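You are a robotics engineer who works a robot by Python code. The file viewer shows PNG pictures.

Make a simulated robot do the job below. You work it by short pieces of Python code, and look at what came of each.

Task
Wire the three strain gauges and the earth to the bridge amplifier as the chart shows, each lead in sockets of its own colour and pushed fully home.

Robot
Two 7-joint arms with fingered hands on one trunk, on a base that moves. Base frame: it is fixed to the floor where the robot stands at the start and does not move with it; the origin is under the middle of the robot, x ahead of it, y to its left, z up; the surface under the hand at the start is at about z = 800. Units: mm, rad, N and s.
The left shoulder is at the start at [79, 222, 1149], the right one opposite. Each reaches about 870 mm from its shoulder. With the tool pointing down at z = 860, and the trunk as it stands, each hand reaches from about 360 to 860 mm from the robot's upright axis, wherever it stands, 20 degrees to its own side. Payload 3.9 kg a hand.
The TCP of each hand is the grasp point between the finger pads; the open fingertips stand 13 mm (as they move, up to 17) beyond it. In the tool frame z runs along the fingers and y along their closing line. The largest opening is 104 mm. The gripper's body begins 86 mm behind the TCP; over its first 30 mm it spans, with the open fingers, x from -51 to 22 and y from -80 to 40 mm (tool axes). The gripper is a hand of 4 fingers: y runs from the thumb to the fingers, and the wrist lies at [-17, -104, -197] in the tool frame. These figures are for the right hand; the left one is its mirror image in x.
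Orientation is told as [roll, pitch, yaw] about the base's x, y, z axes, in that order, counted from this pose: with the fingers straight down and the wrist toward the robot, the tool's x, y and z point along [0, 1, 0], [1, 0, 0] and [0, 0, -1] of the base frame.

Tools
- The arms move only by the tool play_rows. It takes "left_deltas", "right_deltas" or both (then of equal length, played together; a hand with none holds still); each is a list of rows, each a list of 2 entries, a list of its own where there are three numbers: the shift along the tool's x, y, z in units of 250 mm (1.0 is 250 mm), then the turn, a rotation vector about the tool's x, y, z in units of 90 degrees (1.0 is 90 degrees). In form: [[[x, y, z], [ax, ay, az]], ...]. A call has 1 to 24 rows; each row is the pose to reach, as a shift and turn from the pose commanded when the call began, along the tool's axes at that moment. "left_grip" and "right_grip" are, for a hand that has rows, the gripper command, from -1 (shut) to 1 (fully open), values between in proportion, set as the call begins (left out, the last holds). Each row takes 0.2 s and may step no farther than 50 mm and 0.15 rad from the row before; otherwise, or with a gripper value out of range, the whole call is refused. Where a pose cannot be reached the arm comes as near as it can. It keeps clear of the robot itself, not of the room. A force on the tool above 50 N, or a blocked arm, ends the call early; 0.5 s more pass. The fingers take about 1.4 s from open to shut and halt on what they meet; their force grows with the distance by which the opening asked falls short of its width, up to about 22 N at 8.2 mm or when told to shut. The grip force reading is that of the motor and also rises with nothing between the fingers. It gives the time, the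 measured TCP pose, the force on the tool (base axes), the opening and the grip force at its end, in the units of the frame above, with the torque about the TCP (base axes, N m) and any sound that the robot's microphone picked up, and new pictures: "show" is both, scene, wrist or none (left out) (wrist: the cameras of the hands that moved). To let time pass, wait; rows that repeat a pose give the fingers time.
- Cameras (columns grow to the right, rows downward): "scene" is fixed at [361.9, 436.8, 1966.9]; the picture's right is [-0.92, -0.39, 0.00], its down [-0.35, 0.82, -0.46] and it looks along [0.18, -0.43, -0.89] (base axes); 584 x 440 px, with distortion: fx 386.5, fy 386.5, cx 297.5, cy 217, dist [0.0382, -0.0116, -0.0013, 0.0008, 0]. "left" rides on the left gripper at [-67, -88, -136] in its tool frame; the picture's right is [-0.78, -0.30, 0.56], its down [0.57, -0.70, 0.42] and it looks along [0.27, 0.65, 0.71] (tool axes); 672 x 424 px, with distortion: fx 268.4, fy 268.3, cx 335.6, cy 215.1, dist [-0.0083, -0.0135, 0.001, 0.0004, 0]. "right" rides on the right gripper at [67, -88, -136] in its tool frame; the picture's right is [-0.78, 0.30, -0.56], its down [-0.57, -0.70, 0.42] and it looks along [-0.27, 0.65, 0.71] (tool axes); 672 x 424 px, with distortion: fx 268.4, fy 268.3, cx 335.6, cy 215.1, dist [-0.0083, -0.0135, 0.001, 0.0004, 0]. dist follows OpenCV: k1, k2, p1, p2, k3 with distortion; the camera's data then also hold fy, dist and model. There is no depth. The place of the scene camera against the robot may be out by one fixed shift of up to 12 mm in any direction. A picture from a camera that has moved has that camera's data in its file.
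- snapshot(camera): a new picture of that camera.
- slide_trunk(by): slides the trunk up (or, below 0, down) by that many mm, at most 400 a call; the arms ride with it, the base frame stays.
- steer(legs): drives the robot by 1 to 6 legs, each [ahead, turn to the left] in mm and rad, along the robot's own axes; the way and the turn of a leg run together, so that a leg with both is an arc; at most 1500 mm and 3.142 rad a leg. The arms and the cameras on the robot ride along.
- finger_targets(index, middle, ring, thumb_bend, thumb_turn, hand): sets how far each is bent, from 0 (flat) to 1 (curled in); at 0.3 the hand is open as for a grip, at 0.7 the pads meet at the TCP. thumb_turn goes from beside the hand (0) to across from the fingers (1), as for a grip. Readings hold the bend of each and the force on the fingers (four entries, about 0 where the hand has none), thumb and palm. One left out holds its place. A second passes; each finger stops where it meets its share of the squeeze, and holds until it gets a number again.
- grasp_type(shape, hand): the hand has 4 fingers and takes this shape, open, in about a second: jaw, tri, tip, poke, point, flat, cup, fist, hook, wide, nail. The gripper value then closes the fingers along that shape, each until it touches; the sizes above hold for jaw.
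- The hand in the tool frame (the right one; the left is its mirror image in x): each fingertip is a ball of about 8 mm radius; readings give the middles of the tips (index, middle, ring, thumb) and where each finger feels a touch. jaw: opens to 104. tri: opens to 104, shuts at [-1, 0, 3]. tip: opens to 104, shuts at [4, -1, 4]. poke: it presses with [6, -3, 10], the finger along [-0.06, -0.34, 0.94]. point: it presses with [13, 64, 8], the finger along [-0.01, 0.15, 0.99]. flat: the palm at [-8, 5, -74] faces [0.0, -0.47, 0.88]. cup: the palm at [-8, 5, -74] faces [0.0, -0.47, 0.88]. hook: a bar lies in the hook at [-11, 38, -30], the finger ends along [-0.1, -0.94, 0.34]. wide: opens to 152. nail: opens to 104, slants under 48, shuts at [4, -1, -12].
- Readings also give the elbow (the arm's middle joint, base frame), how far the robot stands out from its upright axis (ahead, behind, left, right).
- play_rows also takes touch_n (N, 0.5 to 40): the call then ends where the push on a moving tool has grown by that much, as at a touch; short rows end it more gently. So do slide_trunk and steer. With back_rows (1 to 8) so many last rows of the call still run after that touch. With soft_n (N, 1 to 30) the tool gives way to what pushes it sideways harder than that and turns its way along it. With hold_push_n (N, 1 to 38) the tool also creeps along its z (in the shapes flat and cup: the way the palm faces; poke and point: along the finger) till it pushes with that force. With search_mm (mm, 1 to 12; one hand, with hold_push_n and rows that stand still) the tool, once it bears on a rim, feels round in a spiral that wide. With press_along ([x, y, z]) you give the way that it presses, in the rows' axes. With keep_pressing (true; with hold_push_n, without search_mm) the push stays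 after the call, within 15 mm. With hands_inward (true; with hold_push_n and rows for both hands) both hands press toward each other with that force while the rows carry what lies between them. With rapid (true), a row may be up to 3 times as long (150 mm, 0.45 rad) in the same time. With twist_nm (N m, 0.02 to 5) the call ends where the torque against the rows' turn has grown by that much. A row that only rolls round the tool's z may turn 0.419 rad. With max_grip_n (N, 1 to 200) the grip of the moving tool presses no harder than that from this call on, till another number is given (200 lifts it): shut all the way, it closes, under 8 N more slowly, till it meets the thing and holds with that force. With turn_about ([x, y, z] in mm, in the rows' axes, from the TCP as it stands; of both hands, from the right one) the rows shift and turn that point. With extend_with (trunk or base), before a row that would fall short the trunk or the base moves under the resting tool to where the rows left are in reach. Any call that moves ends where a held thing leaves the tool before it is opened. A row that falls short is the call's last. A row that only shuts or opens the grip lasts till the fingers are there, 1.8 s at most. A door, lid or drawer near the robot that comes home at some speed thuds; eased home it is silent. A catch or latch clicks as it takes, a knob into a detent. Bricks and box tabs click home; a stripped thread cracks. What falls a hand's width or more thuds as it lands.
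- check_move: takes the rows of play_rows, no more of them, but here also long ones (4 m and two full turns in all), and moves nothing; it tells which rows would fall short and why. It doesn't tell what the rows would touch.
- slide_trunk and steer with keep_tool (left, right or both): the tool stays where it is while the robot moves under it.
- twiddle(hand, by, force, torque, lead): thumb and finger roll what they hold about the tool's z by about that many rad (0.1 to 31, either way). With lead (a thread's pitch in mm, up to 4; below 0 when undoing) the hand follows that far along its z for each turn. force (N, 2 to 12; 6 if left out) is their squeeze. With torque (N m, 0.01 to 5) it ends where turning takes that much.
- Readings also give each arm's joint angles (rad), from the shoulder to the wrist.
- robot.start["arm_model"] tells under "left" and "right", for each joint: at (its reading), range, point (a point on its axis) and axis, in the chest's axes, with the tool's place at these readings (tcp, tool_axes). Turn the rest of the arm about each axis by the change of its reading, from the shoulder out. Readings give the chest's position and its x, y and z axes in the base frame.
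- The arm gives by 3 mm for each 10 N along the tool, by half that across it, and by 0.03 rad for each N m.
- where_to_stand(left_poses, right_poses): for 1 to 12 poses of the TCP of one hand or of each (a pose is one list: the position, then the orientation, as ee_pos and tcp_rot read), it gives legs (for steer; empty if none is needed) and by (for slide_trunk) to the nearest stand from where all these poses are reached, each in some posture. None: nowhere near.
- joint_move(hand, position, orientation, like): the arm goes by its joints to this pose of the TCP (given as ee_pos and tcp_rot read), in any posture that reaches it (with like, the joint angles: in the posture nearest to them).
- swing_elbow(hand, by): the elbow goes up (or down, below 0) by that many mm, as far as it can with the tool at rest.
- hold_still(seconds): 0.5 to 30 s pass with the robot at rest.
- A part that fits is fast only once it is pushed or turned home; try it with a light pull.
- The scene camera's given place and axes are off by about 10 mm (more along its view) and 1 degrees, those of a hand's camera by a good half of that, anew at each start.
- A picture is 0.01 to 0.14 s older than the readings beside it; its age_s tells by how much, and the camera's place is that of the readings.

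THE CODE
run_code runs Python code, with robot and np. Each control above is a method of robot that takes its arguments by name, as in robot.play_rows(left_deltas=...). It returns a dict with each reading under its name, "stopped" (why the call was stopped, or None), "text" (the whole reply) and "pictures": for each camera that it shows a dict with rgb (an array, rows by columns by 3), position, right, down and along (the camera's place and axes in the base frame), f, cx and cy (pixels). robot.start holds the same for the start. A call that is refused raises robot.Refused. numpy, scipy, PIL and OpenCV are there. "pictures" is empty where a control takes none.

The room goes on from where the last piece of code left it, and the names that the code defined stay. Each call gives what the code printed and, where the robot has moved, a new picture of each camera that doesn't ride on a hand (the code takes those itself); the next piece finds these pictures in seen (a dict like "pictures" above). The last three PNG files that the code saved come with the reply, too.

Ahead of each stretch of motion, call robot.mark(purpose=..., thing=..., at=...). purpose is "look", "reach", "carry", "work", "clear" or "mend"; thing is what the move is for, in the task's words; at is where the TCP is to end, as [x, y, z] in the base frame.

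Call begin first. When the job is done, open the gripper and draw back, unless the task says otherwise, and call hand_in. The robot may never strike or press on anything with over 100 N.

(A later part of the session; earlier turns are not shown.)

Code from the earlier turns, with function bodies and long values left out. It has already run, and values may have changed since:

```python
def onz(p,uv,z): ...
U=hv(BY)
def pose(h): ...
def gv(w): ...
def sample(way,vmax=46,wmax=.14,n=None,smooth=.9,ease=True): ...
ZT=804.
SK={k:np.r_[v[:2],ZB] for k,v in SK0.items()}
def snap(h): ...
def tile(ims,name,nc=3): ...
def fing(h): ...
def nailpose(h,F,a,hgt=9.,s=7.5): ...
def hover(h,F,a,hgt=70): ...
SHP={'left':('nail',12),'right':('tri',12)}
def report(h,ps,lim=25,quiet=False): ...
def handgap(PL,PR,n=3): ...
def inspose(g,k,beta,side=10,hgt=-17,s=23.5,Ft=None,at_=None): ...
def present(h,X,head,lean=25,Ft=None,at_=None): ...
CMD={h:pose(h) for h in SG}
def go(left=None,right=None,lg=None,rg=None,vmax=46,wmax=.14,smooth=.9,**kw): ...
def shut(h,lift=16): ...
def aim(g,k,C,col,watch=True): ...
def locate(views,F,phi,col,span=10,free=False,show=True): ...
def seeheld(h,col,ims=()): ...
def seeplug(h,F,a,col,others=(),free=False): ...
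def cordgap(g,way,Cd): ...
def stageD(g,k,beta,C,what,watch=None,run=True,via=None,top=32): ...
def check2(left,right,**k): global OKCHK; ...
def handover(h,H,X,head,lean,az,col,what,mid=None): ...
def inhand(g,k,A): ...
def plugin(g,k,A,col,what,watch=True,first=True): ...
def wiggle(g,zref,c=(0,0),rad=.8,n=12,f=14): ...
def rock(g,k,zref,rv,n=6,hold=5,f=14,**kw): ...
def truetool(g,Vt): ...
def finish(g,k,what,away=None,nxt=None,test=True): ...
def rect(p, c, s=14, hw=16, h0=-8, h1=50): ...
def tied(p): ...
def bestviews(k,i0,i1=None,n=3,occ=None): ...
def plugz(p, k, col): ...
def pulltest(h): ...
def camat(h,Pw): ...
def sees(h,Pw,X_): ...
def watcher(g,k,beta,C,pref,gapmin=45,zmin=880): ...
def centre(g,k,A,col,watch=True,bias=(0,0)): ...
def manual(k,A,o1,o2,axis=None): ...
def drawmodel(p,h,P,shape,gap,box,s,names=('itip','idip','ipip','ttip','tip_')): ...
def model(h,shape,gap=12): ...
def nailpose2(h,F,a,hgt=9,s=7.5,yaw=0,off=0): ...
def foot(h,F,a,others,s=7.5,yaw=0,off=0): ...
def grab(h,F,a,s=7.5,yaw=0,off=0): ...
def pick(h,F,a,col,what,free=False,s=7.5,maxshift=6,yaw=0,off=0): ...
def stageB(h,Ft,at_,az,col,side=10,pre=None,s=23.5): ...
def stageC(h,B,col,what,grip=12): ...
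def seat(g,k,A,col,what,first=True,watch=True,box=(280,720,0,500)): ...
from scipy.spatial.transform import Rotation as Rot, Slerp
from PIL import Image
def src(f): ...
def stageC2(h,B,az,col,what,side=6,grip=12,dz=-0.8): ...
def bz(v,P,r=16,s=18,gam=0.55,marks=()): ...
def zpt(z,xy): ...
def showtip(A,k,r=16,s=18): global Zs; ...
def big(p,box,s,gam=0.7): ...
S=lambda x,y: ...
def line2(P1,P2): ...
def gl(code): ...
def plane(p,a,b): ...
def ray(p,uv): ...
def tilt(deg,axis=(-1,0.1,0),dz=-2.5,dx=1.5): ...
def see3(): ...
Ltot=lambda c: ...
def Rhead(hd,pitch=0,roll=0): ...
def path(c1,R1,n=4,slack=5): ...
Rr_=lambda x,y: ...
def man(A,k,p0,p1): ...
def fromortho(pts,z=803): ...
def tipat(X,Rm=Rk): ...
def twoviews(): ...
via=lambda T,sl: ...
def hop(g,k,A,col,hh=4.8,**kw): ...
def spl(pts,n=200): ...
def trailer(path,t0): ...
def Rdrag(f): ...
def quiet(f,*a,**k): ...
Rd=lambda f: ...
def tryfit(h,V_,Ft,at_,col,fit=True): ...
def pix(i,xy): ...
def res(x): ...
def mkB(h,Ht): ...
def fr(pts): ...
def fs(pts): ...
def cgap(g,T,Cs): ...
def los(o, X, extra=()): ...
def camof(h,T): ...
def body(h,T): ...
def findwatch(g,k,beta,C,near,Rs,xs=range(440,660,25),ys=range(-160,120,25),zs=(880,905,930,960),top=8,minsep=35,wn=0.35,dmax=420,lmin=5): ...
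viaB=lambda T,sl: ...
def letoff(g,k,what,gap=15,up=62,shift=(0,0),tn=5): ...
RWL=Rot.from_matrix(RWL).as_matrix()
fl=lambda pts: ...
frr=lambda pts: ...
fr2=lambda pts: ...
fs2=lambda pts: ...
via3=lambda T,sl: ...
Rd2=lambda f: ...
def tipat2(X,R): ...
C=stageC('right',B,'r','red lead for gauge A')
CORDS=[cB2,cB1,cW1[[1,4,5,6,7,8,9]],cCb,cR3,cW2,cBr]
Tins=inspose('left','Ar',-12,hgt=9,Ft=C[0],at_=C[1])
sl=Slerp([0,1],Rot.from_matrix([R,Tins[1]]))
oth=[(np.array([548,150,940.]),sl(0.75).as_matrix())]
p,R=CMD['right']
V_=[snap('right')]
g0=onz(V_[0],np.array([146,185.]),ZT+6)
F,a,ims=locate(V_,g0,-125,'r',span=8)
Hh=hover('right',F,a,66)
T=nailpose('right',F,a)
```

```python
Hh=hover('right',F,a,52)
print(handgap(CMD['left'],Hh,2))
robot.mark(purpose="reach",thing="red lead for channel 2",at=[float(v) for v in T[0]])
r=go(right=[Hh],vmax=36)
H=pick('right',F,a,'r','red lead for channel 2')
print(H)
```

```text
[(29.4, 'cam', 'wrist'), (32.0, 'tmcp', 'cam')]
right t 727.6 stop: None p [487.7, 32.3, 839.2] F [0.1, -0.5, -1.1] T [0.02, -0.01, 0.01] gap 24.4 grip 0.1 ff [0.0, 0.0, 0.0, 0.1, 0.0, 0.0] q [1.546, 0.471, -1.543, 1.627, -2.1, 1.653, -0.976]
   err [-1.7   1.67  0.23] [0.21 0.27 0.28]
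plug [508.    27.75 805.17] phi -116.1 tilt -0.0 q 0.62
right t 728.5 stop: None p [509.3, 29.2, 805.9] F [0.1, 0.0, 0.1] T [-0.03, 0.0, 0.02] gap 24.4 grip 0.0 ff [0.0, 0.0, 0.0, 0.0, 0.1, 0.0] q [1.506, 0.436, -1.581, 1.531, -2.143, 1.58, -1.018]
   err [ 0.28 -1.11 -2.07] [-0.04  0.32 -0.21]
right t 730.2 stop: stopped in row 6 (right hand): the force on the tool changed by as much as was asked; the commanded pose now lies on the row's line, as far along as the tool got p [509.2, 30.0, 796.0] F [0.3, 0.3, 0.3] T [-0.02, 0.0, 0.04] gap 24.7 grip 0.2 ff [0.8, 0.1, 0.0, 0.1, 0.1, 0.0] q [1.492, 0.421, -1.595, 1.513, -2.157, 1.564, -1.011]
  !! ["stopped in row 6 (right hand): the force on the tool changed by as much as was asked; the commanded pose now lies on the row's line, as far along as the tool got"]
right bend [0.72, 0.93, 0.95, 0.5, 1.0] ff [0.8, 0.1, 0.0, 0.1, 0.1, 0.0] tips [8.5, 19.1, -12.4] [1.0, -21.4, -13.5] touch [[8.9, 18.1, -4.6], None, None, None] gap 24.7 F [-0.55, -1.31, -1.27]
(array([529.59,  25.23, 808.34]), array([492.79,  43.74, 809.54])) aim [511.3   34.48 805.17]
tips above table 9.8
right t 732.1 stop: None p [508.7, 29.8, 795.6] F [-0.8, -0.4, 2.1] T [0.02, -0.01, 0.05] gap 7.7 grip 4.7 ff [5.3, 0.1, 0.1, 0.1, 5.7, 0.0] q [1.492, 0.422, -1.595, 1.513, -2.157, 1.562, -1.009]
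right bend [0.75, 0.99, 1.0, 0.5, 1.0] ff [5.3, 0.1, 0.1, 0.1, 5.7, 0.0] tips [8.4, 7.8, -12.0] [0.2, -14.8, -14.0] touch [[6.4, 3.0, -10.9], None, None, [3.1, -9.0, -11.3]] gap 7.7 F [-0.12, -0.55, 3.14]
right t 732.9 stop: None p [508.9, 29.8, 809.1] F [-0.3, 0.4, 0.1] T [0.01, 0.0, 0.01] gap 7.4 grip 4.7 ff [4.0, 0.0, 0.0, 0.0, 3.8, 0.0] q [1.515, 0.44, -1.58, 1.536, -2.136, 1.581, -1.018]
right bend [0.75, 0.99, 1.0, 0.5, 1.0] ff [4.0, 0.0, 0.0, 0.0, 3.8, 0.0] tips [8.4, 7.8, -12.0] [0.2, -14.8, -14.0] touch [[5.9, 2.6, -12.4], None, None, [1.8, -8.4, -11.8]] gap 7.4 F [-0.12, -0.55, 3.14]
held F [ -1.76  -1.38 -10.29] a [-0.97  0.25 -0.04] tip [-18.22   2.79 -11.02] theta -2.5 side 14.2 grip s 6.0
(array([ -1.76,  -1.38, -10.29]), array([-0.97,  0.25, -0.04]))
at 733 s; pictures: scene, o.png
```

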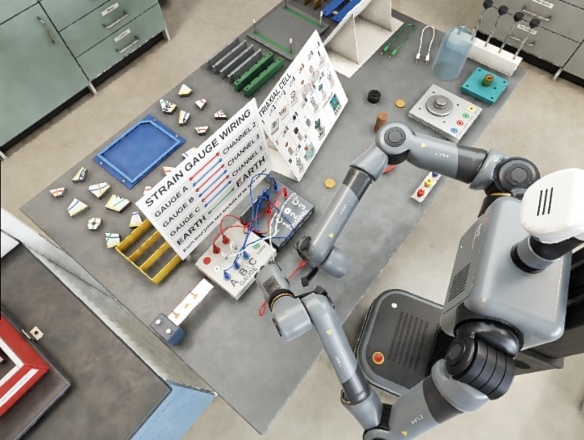

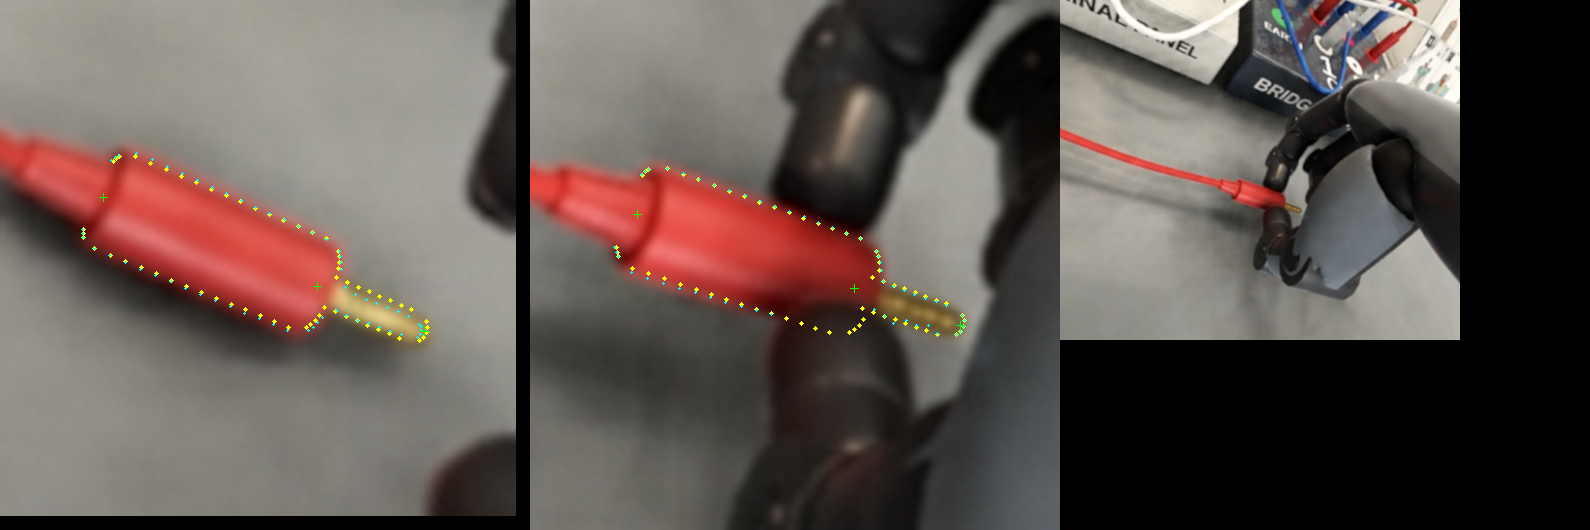

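```python
SHP['right']=('nail',6); SHP['left']=('tri',8)
T=inspose('left','Ar',-12,hgt=9,Ft=C[0],at_=C[1])
W=(np.array([595,62,932.]),Rhead(-22,0,50))
Tb=body('left',inspose('left','Ar',-12,hgt=5,Ft=C[0],at_=C[1])); o=camof('right',W); print(los(o,SK['Ar'],[Tb]),los(o,SK['Ar']+[0,0,7],[Tb]))
wayL=[(np.array([625,178,1010.]),T[1]),(np.array([735,172,1015.]),T[1]),(T[0]+[-6,0,66],T[1]),(T[0]+[0,0,28],T[1]),T]
p,R=CMD['right']; sl=Slerp([0,1],Rot.from_matrix([R,W[1]]))
wayR=[(np.array([512,12,880.]),sl(0.3).as_matrix()),(np.array([555,40,975.]),sl(0.8).as_matrix()),(np.array([590,60,975.]),W[1]),W]
check2(wayL,wayR,) 
print(cgap('right',W,CORDS))
```

```text
1.4909873936574591 -0.5554910149915868
left 9 rows {'chart': (22.2, 'rpip', 8), 'plugBr': (24.0, 'itip', 8)}
right 9 rows {}
hands (52.8, 'tmcp', 'cam') 0
['every row is in reach']
[(75.8, 'idip'), (73.7, 'ipip'), (40.3, 'rpip'), (57.1, 'rpip'), (51.5, 'idip'), (30.9, 'rpip'), (63.9, 'idip')]
at 733 s; pictures: scene
```

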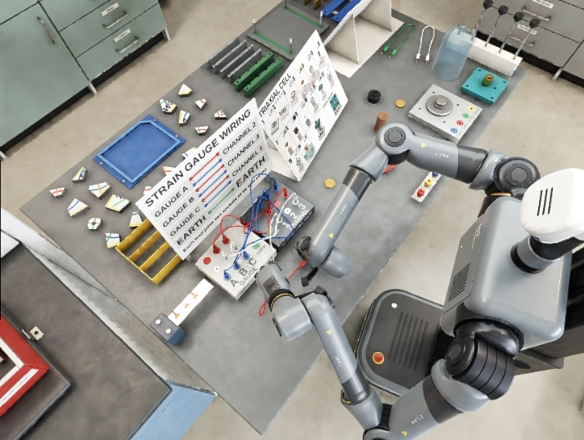

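```python
for zc in (1060,1090,1120):
  for xc in (510,545):
    print(zc,xc,[ (yc,int(min(los(np.array([xc,yc,zc],float),SK['Ar'],[Tb]),los(np.array([xc,yc,zc],float),SK['Ar']+[0,0,7],[Tb])))) for yc in range(-70,131,20)])
for nm in [(-22,0,50),(-10,0,35),(-20,0,35),(0,0,50)]: print(nm,camof('right',(np.zeros(3),Rhead(*nm))).round(0))
```

```text
1060 510 [(-70, 6), (-50, 2), (-30, 1), (-10, 0), (10, -4), (30, 0), (50, 0), (70, 7), (90, 13), (110, 15), (130, 14)]
1060 545 [(-70, 12), (-50, 9), (-30, 3), (-10, 1), (10, 0), (30, -4), (50, 0), (70, 0), (90, 8), (110, 13), (130, 12)]
1090 510 [(-70, 6), (-50, 0), (-30, 2), (-10, 0), (10, -4), (30, 0), (50, 0), (70, 5), (90, 11), (110, 12), (130, 12)]
1090 545 [(-70, 13), (-50, 10), (-30, 7), (-10, 4), (10, 1), (30, 1), (50, 0), (70, 0), (90, 6), (110, 10), (130, 9)]
1120 510 [(-70, 8), (-50, 6), (-30, 3), (-10, 0), (10, 0), (30, -1), (50, -1), (70, 3), (90, 9), (110, 10), (130, 10)]
1120 545 [(-70, 13), (-50, 11), (-30, 8), (-10, 6), (10, 6), (30, 3), (50, 0), (70, 0), (90, 6), (110, 8), (130, 7)]
(-22, 0, 50) [-104.  -24.  139.]
(-10, 0, 35) [-91.  -7. 150.]
(-20, 0, 35) [-91.   8. 150.]
(0, 0, 50) [-88. -61. 139.]
at 733 s; pictures: none, as the robot has not moved
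```

```python
W=(np.array([620,28,945.]),Rhead(12,0,50))
o=camof('right',W); print(o,los(o,SK['Ar'],[Tb]),los(o,SK['Ar']+[0,0,7],[Tb]),sees('right',W,SK['Ar']))
p,R=CMD['right']; sl=Slerp([0,1],Rot.from_matrix([R,W[1]]))
wayR=[(np.array([510,14,880.]),sl(0.25).as_matrix()),(np.array([550,35,975.]),sl(0.7).as_matrix()),(np.array([605,35,985.]),sl(0.95).as_matrix()),W]
check2(wayL,wayR)
print(cgap('right',W,CORDS))
PL=sample(CMD['left'],wayL,n=12); PR=sample(CMD['right'],wayR,n=12)
print([int(np.linalg.norm(a_[0]-b_[0])) for a_,b_ in zip(PL,PR)])
```

```text
[ 546.63  -50.08 1083.74] 10.89868633249145 11.359946443263054 True
left 11 rows {'chart': (22.2, 'rpip', 10), 'plugBr': (24.0, 'itip', 10)}
right 11 rows {}
hands (48.8, 'tmcp', 'cam') 0
['every row is in reach']
[(67.3, 'idip'), (37.2, 'rpip'), (30.5, 'rdip'), (64.6, 'rmcp'), (46.1, 'rpip'), (35.4, 'rdip'), (49.4, 'idip')]
Traceback (most recent call last):
  File "code382", line 7, in <module>
    PL=sample(CMD['left'],wayL,n=12); PR=sample(CMD['right'],wayR,n=12)
  File "code8", line 26, in sample
    P,Rs=dense(way,smooth)
         ~~~~~^^^^^^^^^^^^
  File "code8", line 13, in dense
    P=[way[0][0]];Q=[Rot.from_matrix(way[0][1]).as_quat()]
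                     ~~~~~~~~~~~~~~~^^^^^^^^^^^
ValueError: Expected `matrix` to have shape (3, 3) or (N, 3, 3), got ()
at 733 s; pictures: scene
```

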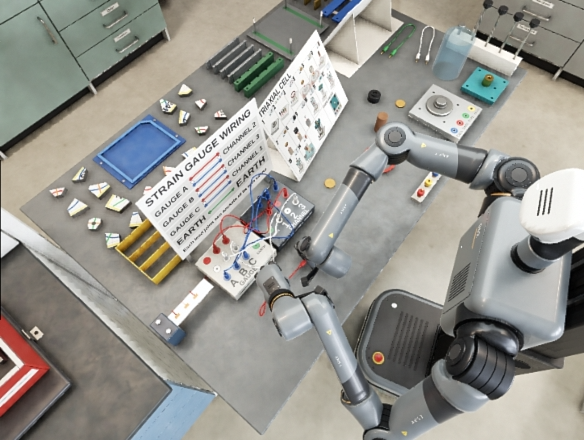

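```python
PL=sample([CMD['left']]+wayL,n=12); PR=sample([CMD['right']]+wayR,n=12)
dd=[int(np.linalg.norm(a_[0]-b_[0])) for a_,b_ in zip(PL,PR)]; print(dd)
if max(dd)<260:
    robot.mark(purpose="carry",thing="red lead for gauge A",at=[float(v) for v in T[0]-[0,0,26]])
    r=go(left=wayL,right=wayR,vmax=32,wmax=0.11,smooth=0.6); fing('left'); fing('right')
    A=aim('left','Ar',C,'r')
    showtip(A,'Ar',r=24,s=12)
    Image.fromarray(np.hstack([snap('left')['rgb'],snap('right')['rgb']])).save('r.png')
```

```text
[186, 199, 212, 221, 225, 229, 235, 237, 235, 228, 220, 217]
left t 735.9 stop: None p [783.2, 164.6, 896.0] F [-0.2, 0.2, -0.3] T [0.0, 0.0, 0.01] gap 0.0 grip 8.7 ff [7.5, 3.1, 0.1, 0.0, 8.1, 0.0] q [1.0, 0.473, -0.394, 0.969, 1.033, -1.066, -0.169]
   err [-0.08  0.04 -3.13] [0.07 0.11 0.18]
right t 735.9 stop: None p [621.3, 28.2, 943.7] F [-0.2, 0.2, -0.2] T [-0.03, -0.02, -0.01] gap 7.4 grip 4.6 ff [3.7, 0.0, 0.1, 0.0, 3.6, 0.1] q [1.051, 0.923, -1.141, 1.459, -1.223, 0.469, -2.688]
   err [ 1.3  0.2 -1.3] [-0.15 -0.03 -0.03]
left bend [0.65, 0.73, 1.0, 0.7, 1.0] ff [7.5, 3.1, 0.1, 0.0, 8.1, 0.0] tips [-8.1, 10.7, 4.8] [1.3, -10.0, 3.1] touch [[-5.1, 7.3, 3.6], [6.6, -1.1, 1.3], None, [2.1, -4.1, 3.1]] gap 0.0 F [0.17, -0.3, -0.13]
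right bend [0.75, 0.99, 1.0, 0.5, 1.0] ff [3.7, 0.0, 0.1, 0.0, 3.6, 0.1] tips [8.4, 7.8, -12.0] [0.2, -14.8, -14.0] touch [[5.5, 3.4, -11.7], None, None, [1.9, -7.8, -12.0]] gap 7.4 F [-0.12, -0.55, 3.14]
sockets used [2, 1]
held F [ 4.92 -0.76 29.13] a [ 0.15 -0.15  0.98] tip [ 7.39 -3.34 45.75] theta 81.5 side -8.7 grip s 23.9
tip - socket [ 0.04 -1.23  6.09] axis [-0.03 -0.   -1.  ]
at 739 s; pictures: scene, o.png, p.png, r.png
```

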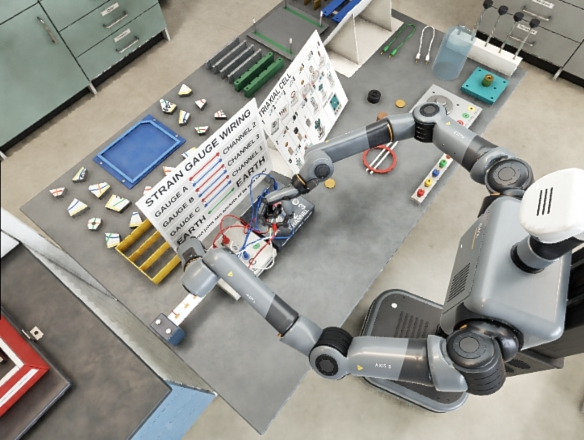

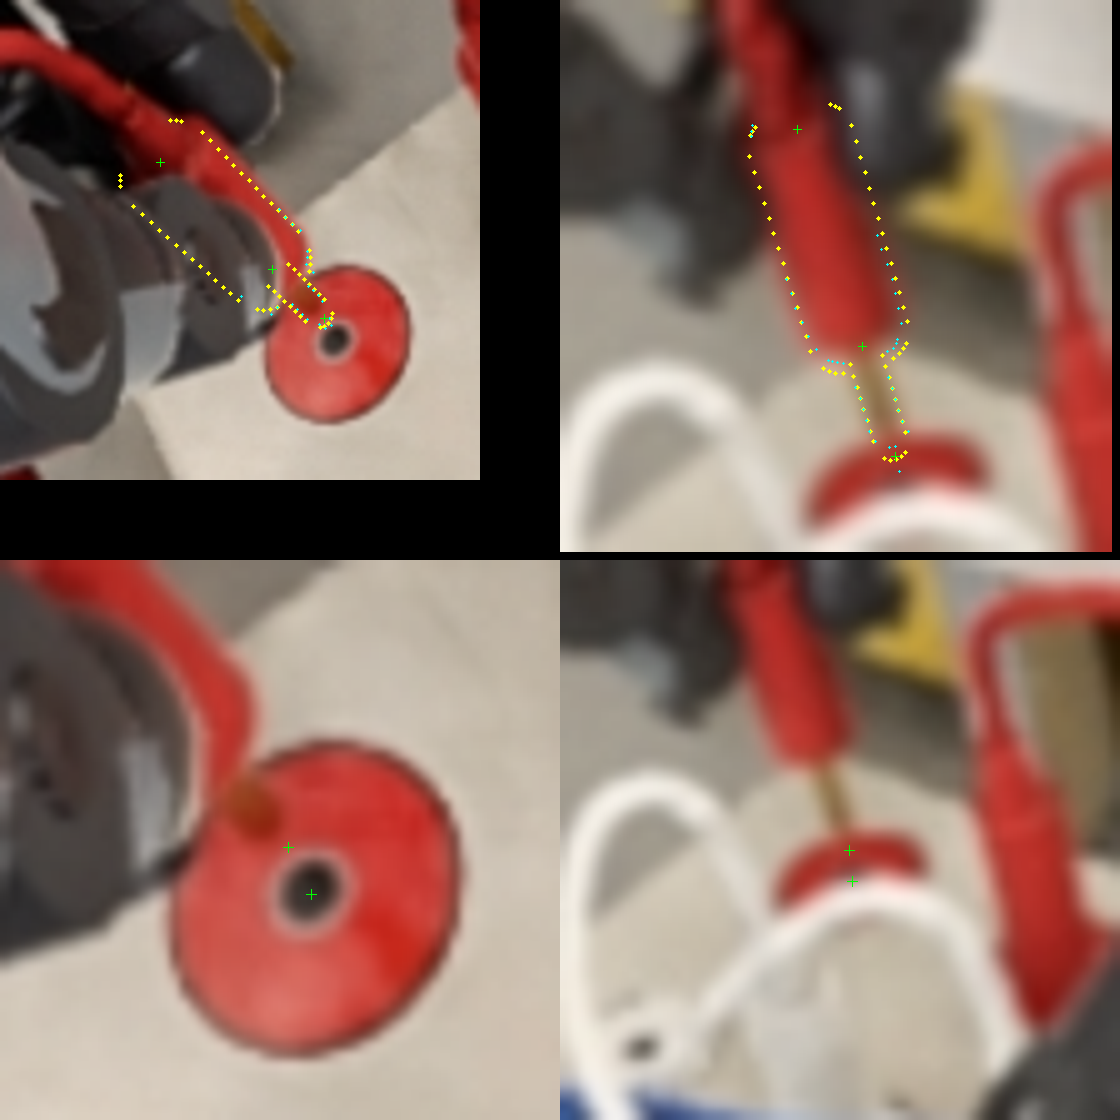

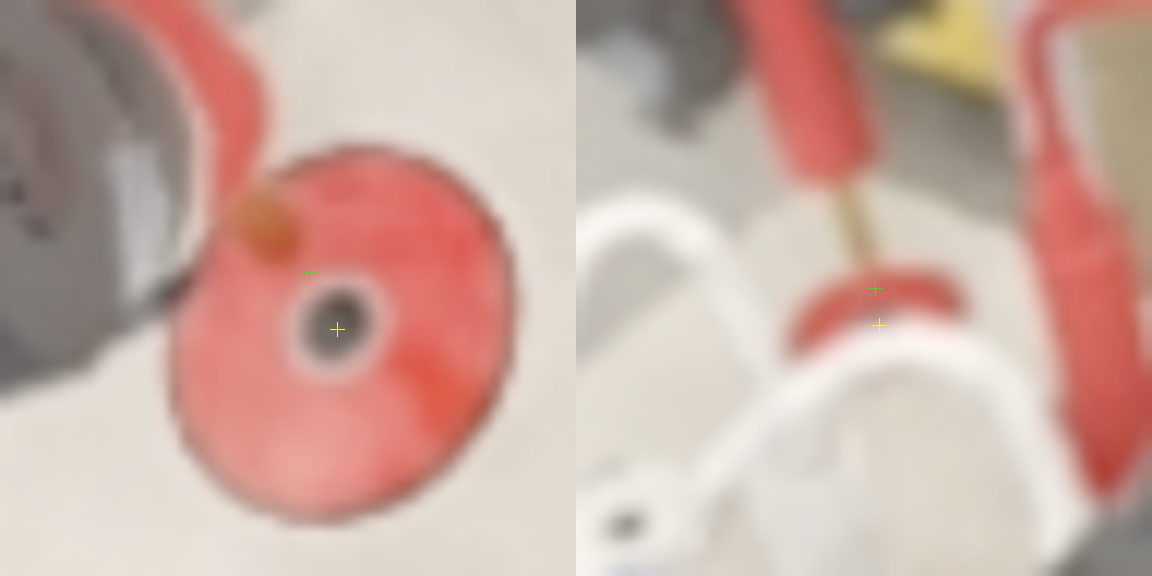

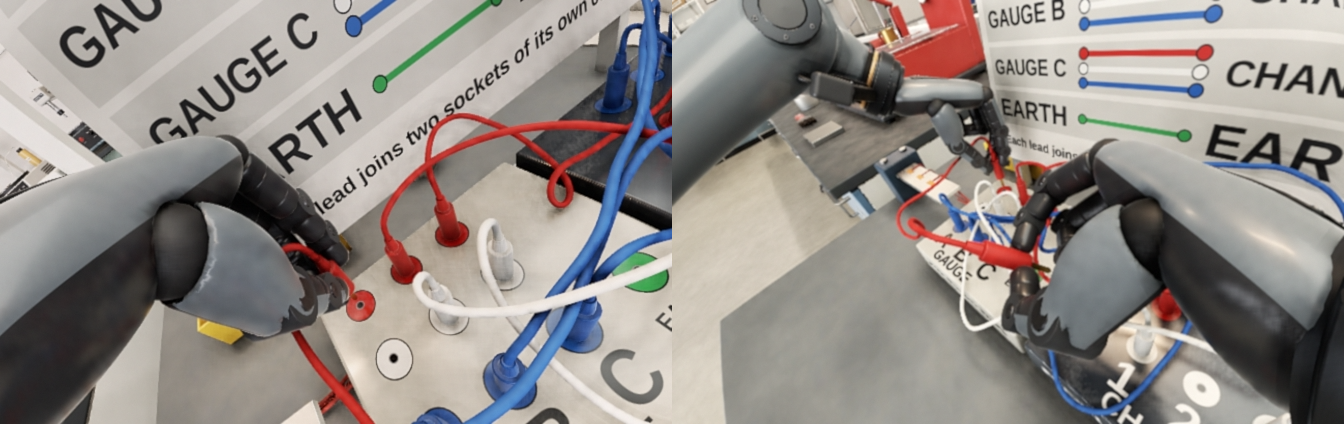

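```python
A1=man(A,'Ar',(287,258),(872,281))
A1b=man(A,'Ar',(294,264),(873,285))
print(CMD['left'][0],pose('left')[0])
```

```text
tip - socket [ 0.78 -0.88  7.09] [0.62 0.29]
tip - socket [ 0.6  -0.92  6.54] [0.51 0.24]
[783.25 164.57 898.04] [783.2 164.6 896. ]
at 739 s; pictures: none, as the robot has not moved
```

```python
A2=(np.array([0.55,-0.95,6.8]),np.array([0,0,-1.]),A[2])
zref,ok=seat('left','Ar',A2,'r','red lead for gauge A',first=False,box=(480,850,-200,330))
```

```text
left t 744.5 stop: None p [781.1, 165.5, 884.5] F [0.9, 0.5, 1.7] T [-0.02, -0.03, 0.02] gap 0.0 grip 8.3 ff [7.6, 3.9, 0.0, 0.0, 8.5, 0.0] q [0.981, 0.466, -0.396, 0.967, 1.03, -1.047, -0.18]
depth 4.7
left t 746.8 stop: None p [782.5, 165.9, 873.6] F [-0.7, 2.2, 11.9] T [-0.02, 0.01, 0.03] gap 0.0 grip 11.5 ff [10.1, 6.8, 0.0, 0.0, 13.9, 0.1] q [0.976, 0.456, -0.398, 0.941, 1.031, -1.019, -0.204]
depth 15.6
left bend [0.65, 0.73, 1.0, 0.7, 1.0] ff [10.1, 6.8, 0.0, 0.0, 13.9, 0.1] tips [-7.9, 10.9, 5.6] [0.9, -7.8, 1.5] touch [[-3.5, 9.4, 4.5], [5.3, -0.5, 0.0], None, [1.5, -3.1, 3.2]] gap 0.0 F [-0.2, 0.98, 7.7]
left t 749.2 stop: None p [781.8, 166.2, 868.8] F [-1.0, 0.8, 14.0] T [-0.06, -0.01, 0.0] gap 0.0 grip 11.9 ff [10.8, 7.9, 0.0, 0.1, 14.2, 0.0] q [0.972, 0.45, -0.398, 0.93, 1.033, -1.009, -0.215]
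  !! ['heard: snap']
depth 20.4
left bend [0.65, 0.73, 1.0, 0.7, 1.0] ff [10.8, 7.9, 0.0, 0.1, 14.2, 0.0] tips [-7.9, 10.9, 5.6] [1.0, -7.5, 2.4] touch [[-3.4, 9.2, 5.0], [6.0, 0.3, 0.1], None, [1.9, -2.0, 4.0]] gap 0.0 F [-0.86, 1.66, 12.69]
SNAP
at 749 s; pictures: scene, p.png, o.png
```

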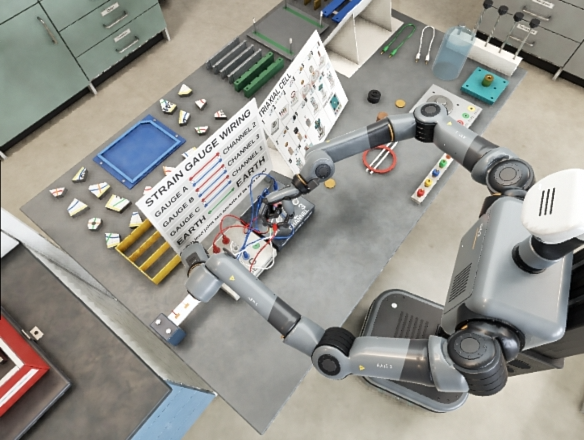

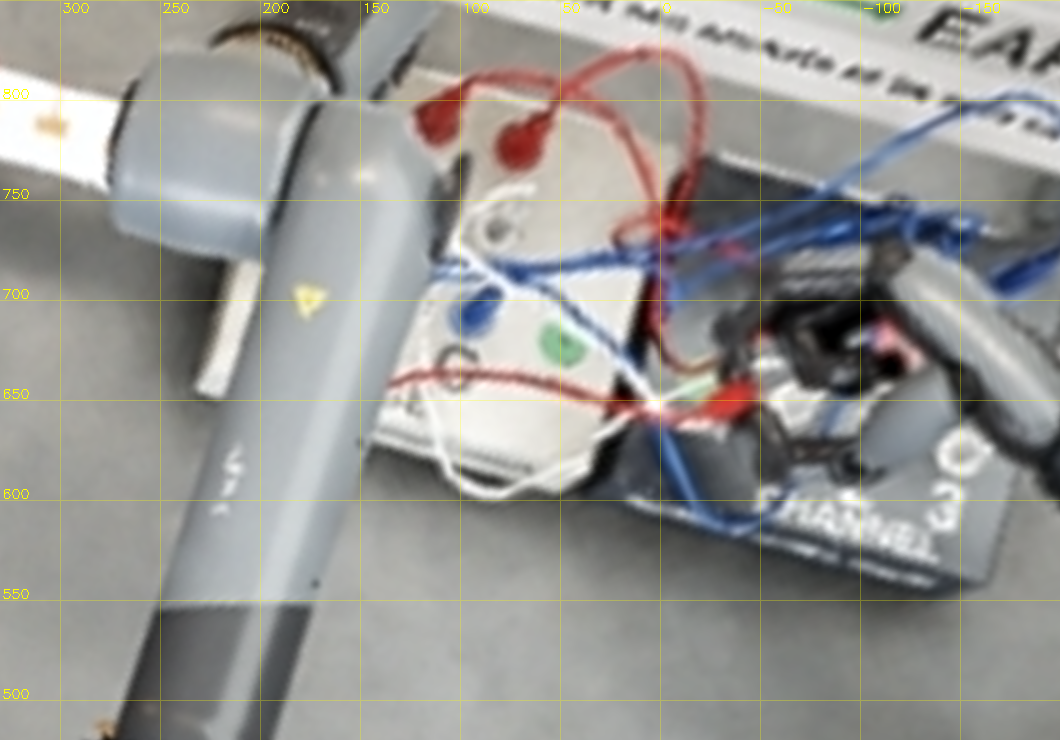

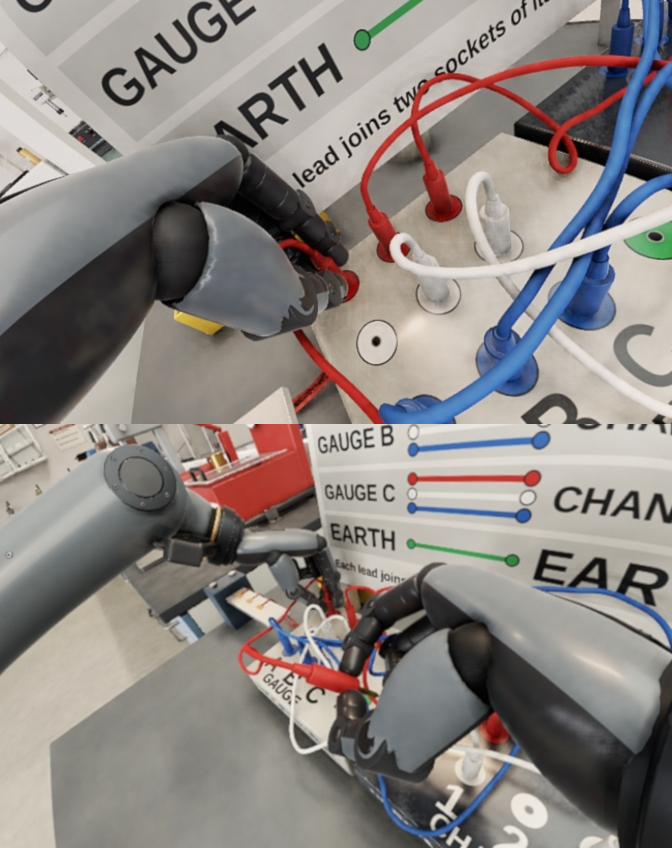

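```python
robot.mark(purpose="work",thing="red lead for gauge A",at=[float(v) for v in pose('left')[0]])
good=pulltest('left'); print(good)
if good:
    r=letoff('left','Ar','red lead for gauge A',shift=(-12,4),up=80)
    twoviews()
```

```text
pull: rose 2.2 F [0.92, 0.82, -2.6]
True
left t 755.8 stop: None p [768.8, 170.5, 951.3] F [0.1, 0.4, 0.0] T [0.01, 0.02, 0.03] gap 15.1 grip 0.1 ff [0.0, 0.1, 0.1, 0.0, 0.0, 0.0] q [0.99, 0.532, -0.353, 1.131, 1.018, -1.185, -0.08]
   err [0.1 0.5 0.3] [-0.03 -0.18  0.06]
at 756 s; pictures: scene, p.png, o.png
```

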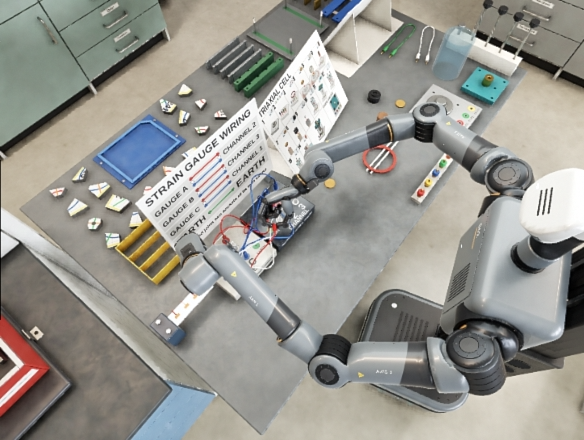

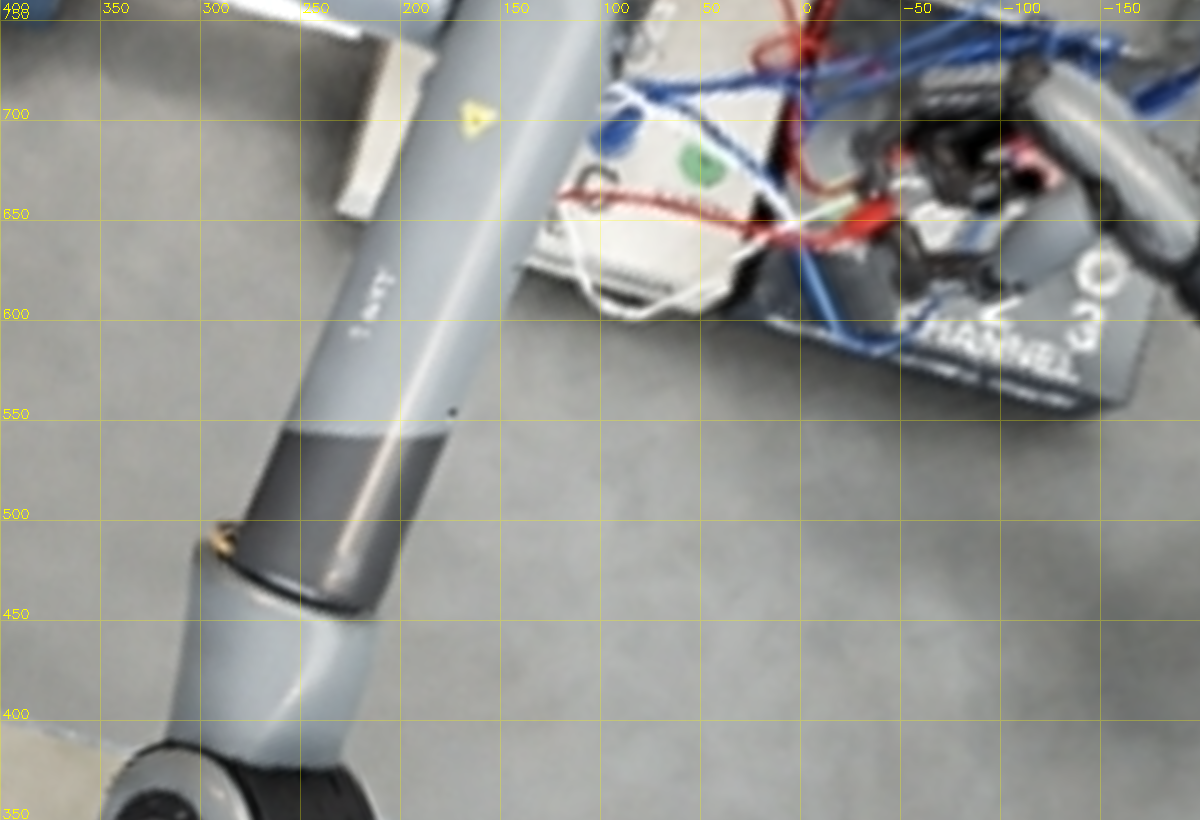

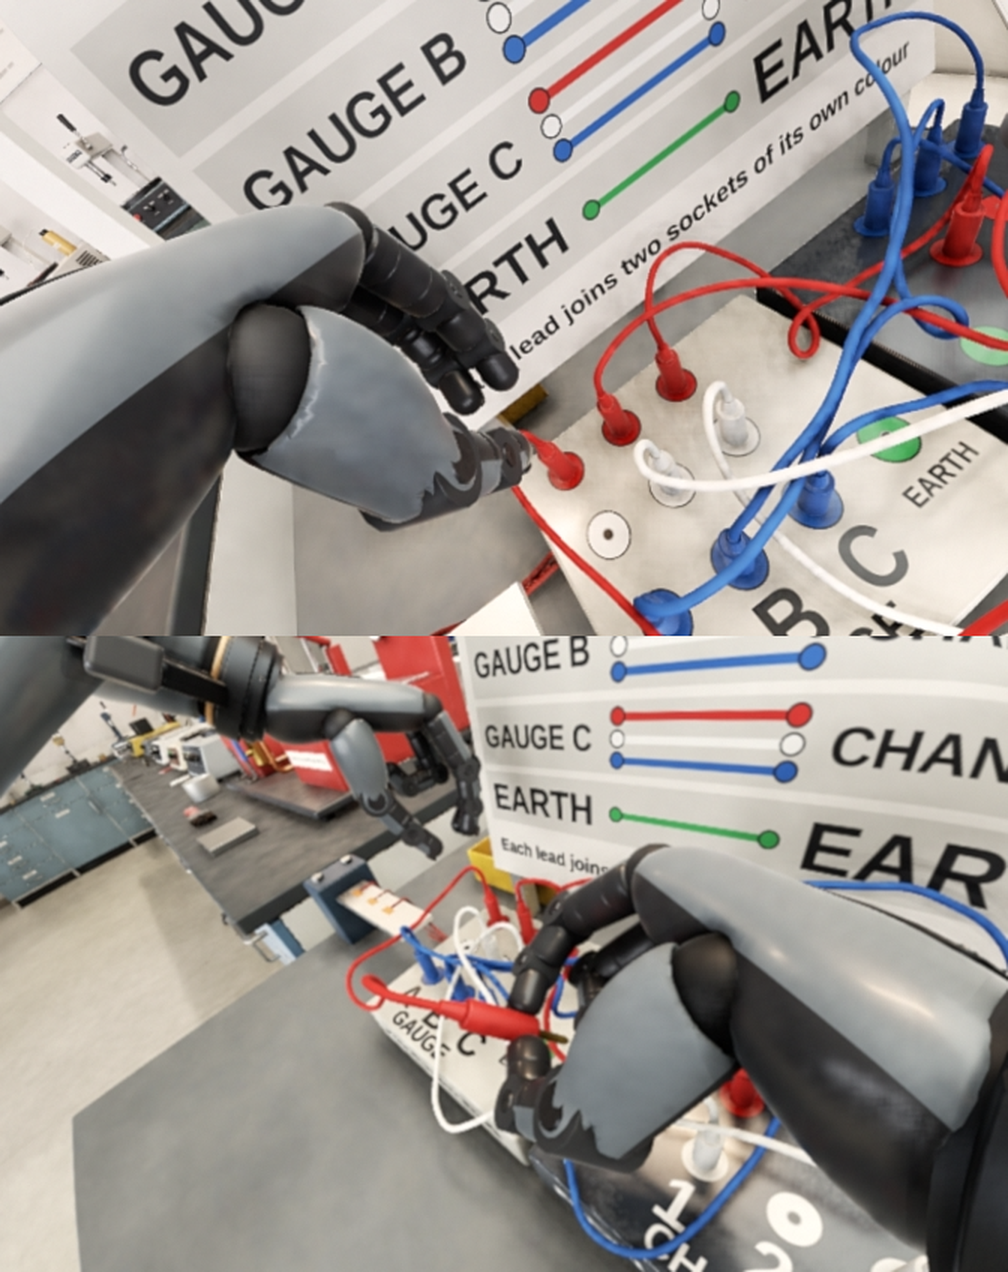

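```python
Ht=seeheld('right','r') if False else H
X=[548,22,940]
SHP['right']=('nail',6); SHP['left']=('tri',25)
Pp,Fw,aw=present('right',X,-3,37,*H)
p,R=CMD['left']; sl=Slerp([0,1],Rot.from_matrix([R,RWL]))
wayL=[(np.array([725,215,1030.]),sl(0.2).as_matrix()),(np.array([590,300,1045.]),RWL)]
wayR=[(np.array([598,45,1010.]),Rhead(0,0,40)),(np.array([575,62,1065.]),Rhead(-15,0,30))]
check2(wayL,wayR); print(Pp[0])
```

```text
left 7 rows {}
right 7 rows {}
hands (172.3, 'itip', 'ipip') 0
['every row is in reach']
[550.26  31.15 935.29]
at 756 s; pictures: scene
```

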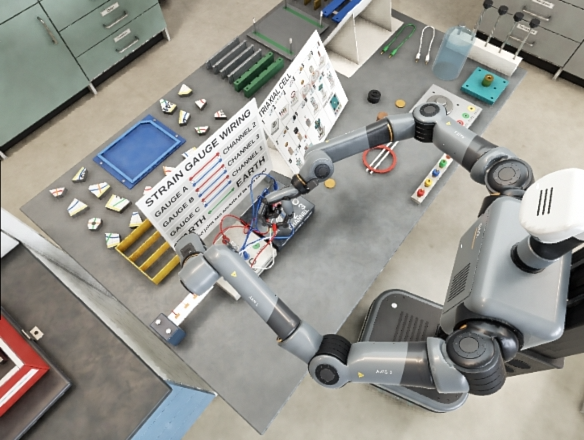

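```python
robot.mark(purpose="carry",thing="red lead for channel 2",at=[575,62,1065])
r=go(left=wayL,right=wayR,lg=gv(26),vmax=34,wmax=0.11); fing('right')
ql=snap('left'); qr=snap('right')
Image.fromarray(big(ql,(260,0,672,424),3)).save('p.png')
Image.fromarray(big(qr,(0,0,672,424),2)).save('o.png')
```

```text
left t 758.1 stop: None p [591.9, 300.6, 1043.7] F [0.0, 0.3, -0.4] T [-0.01, 0.0, -0.03] gap 23.9 grip 0.1 ff [0.1, 0.0, 0.0, 0.0, 0.0, 0.1] q [0.36, 0.702, 0.363, 1.81, 1.567, -1.372, -0.051]
   err [ 1.9  0.6 -1.3] [0.05 0.04 0.15]
right t 758.1 stop: None p [573.9, 62.2, 1064.8] F [-0.4, 0.6, 0.1] T [-0.01, 0.06, -0.04] gap 6.2 grip 5.1 ff [3.7, 0.0, 0.0, 0.1, 3.6, 0.1] q [1.768, 0.941, -1.381, 1.761, -1.906, 1.07, -1.344]
   err [-1.1  0.2 -0.2] [-0.08 -0.16  0.22]
right bend [0.75, 1.0, 1.0, 0.5, 1.0] ff [3.7, 0.0, 0.0, 0.1, 3.6, 0.1] tips [7.5, 9.3, -12.1] [-0.4, -14.0, -13.3] touch [[5.5, 3.4, -10.7], None, None, [2.1, -7.7, -11.3]] gap 6.2 F [-0.05, 0.14, 0.02]
at 758 s; pictures: scene, p.png, o.png
```

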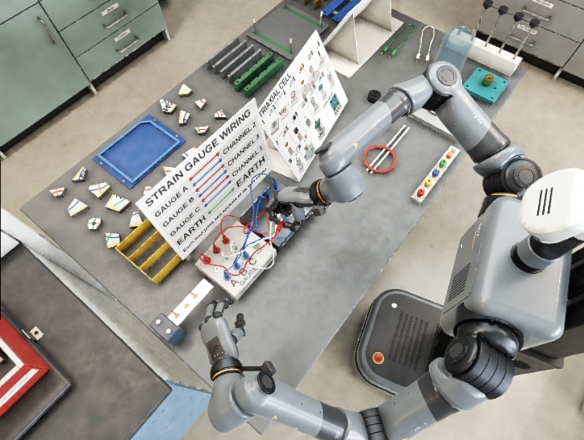

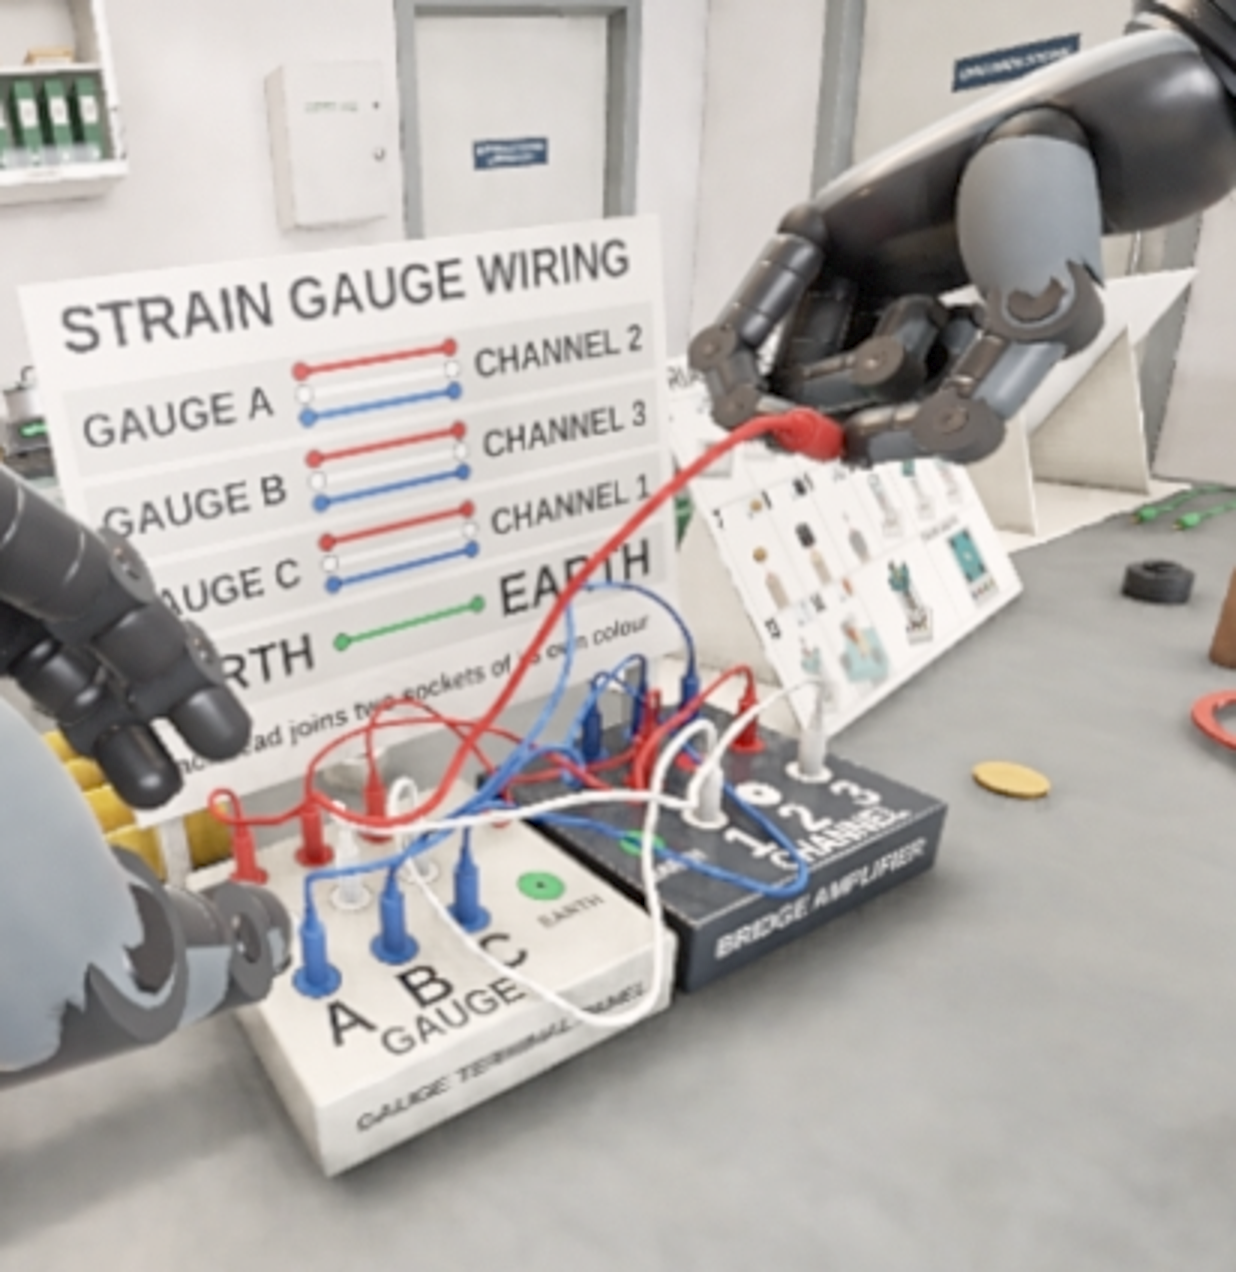

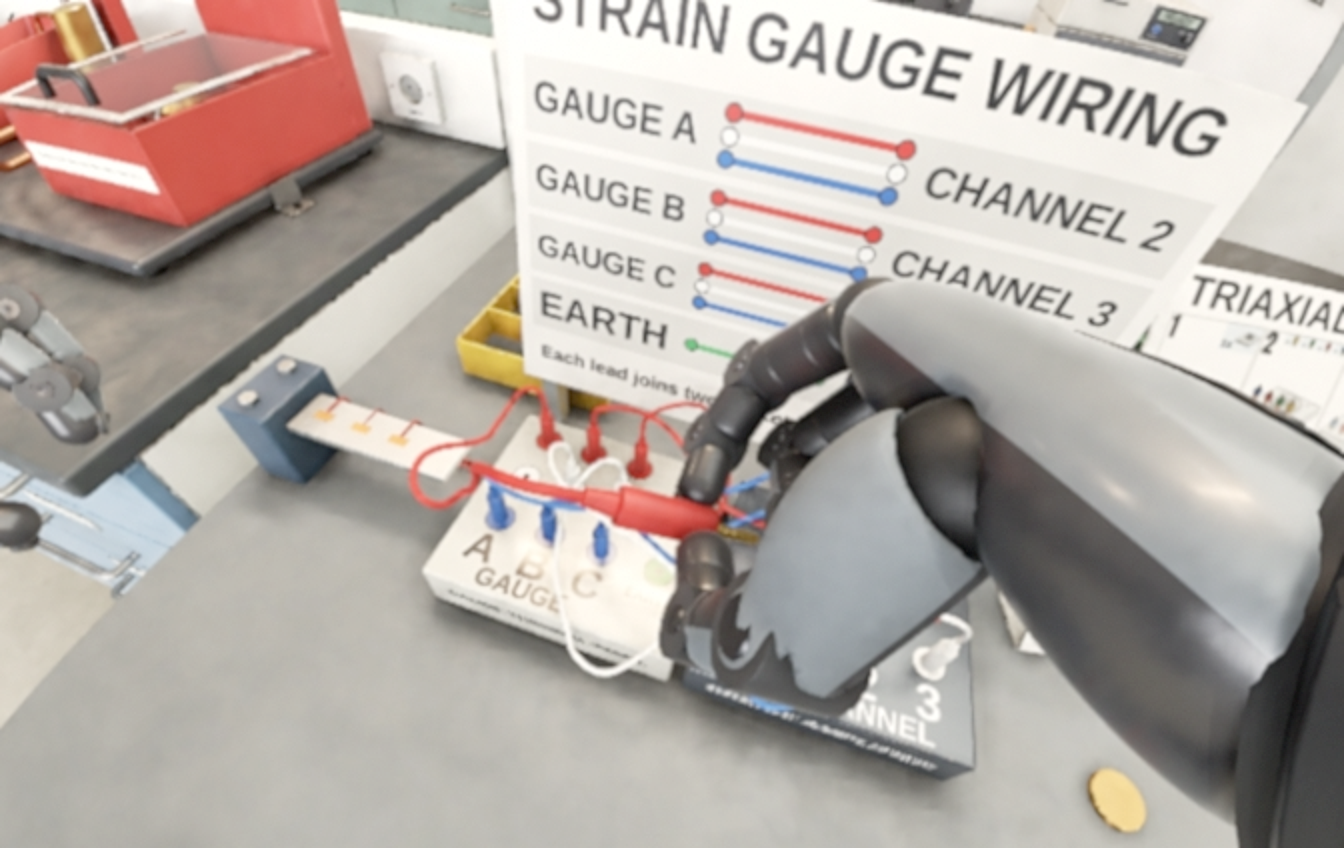

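```python
X=[545,0,940]
Pp,Fw,aw=present('right',X,-3,37,*H)
p,R=CMD['right']; sl=Slerp([0,1],Rot.from_matrix([R,Pp[1]]))
wayR=[(np.array([560,2,1030.]),sl(0.6).as_matrix()),Pp]
wayL=[(np.array([560,245,1050.]),RWL)]
check2(wayL,wayR)
if OKCHK:
    robot.mark(purpose="carry",thing="red lead for channel 2",at=X)
    r=go(left=wayL,right=wayR,vmax=26,wmax=0.1); fing('right')
ql=snap('left'); qr=snap('right')
Image.fromarray(big(ql,(260,100,672,424),3)).save('p.png')
Image.fromarray(big(qr,(0,0,672,424),2)).save('o.png')
```

```text
left 5 rows {}
right 5 rows {}
hands (221.1, 'itip', 'itip') 0
['every row is in reach']
left t 760.4 stop: None p [558.9, 245.6, 1049.8] F [-0.1, 0.2, -0.6] T [0.0, 0.0, 0.03] gap 23.9 grip 0.0 ff [0.1, 0.0, 0.1, 0.1, 0.0, 0.0] q [0.269, 0.658, 0.325, 2.049, 1.496, -1.312, 0.103]
   err [-1.1  0.6 -0.2] [0.05 0.04 0.26]
right t 760.4 stop: None p [544.9, 9.5, 937.1] F [-1.0, -0.8, -1.1] T [0.01, 0.0, 0.05] gap 6.6 grip 5.4 ff [3.9, 0.1, 0.0, 0.0, 3.7, 0.0] q [1.304, 1.203, -1.398, 1.972, -2.169, 0.469, -1.073]
   err [-2.36  0.35  1.81] [ 0.26 -0.06  0.02]
right bend [0.75, 1.0, 1.0, 0.5, 1.0] ff [3.9, 0.1, 0.0, 0.0, 3.7, 0.0] tips [7.5, 9.3, -12.1] [1.7, -13.9, -14.4] touch [[6.8, 3.4, -9.8], None, None, [2.6, -8.0, -12.4]] gap 6.6 F [-0.05, 0.14, 0.02]
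at 760 s; pictures: scene, p.png, o.png
```

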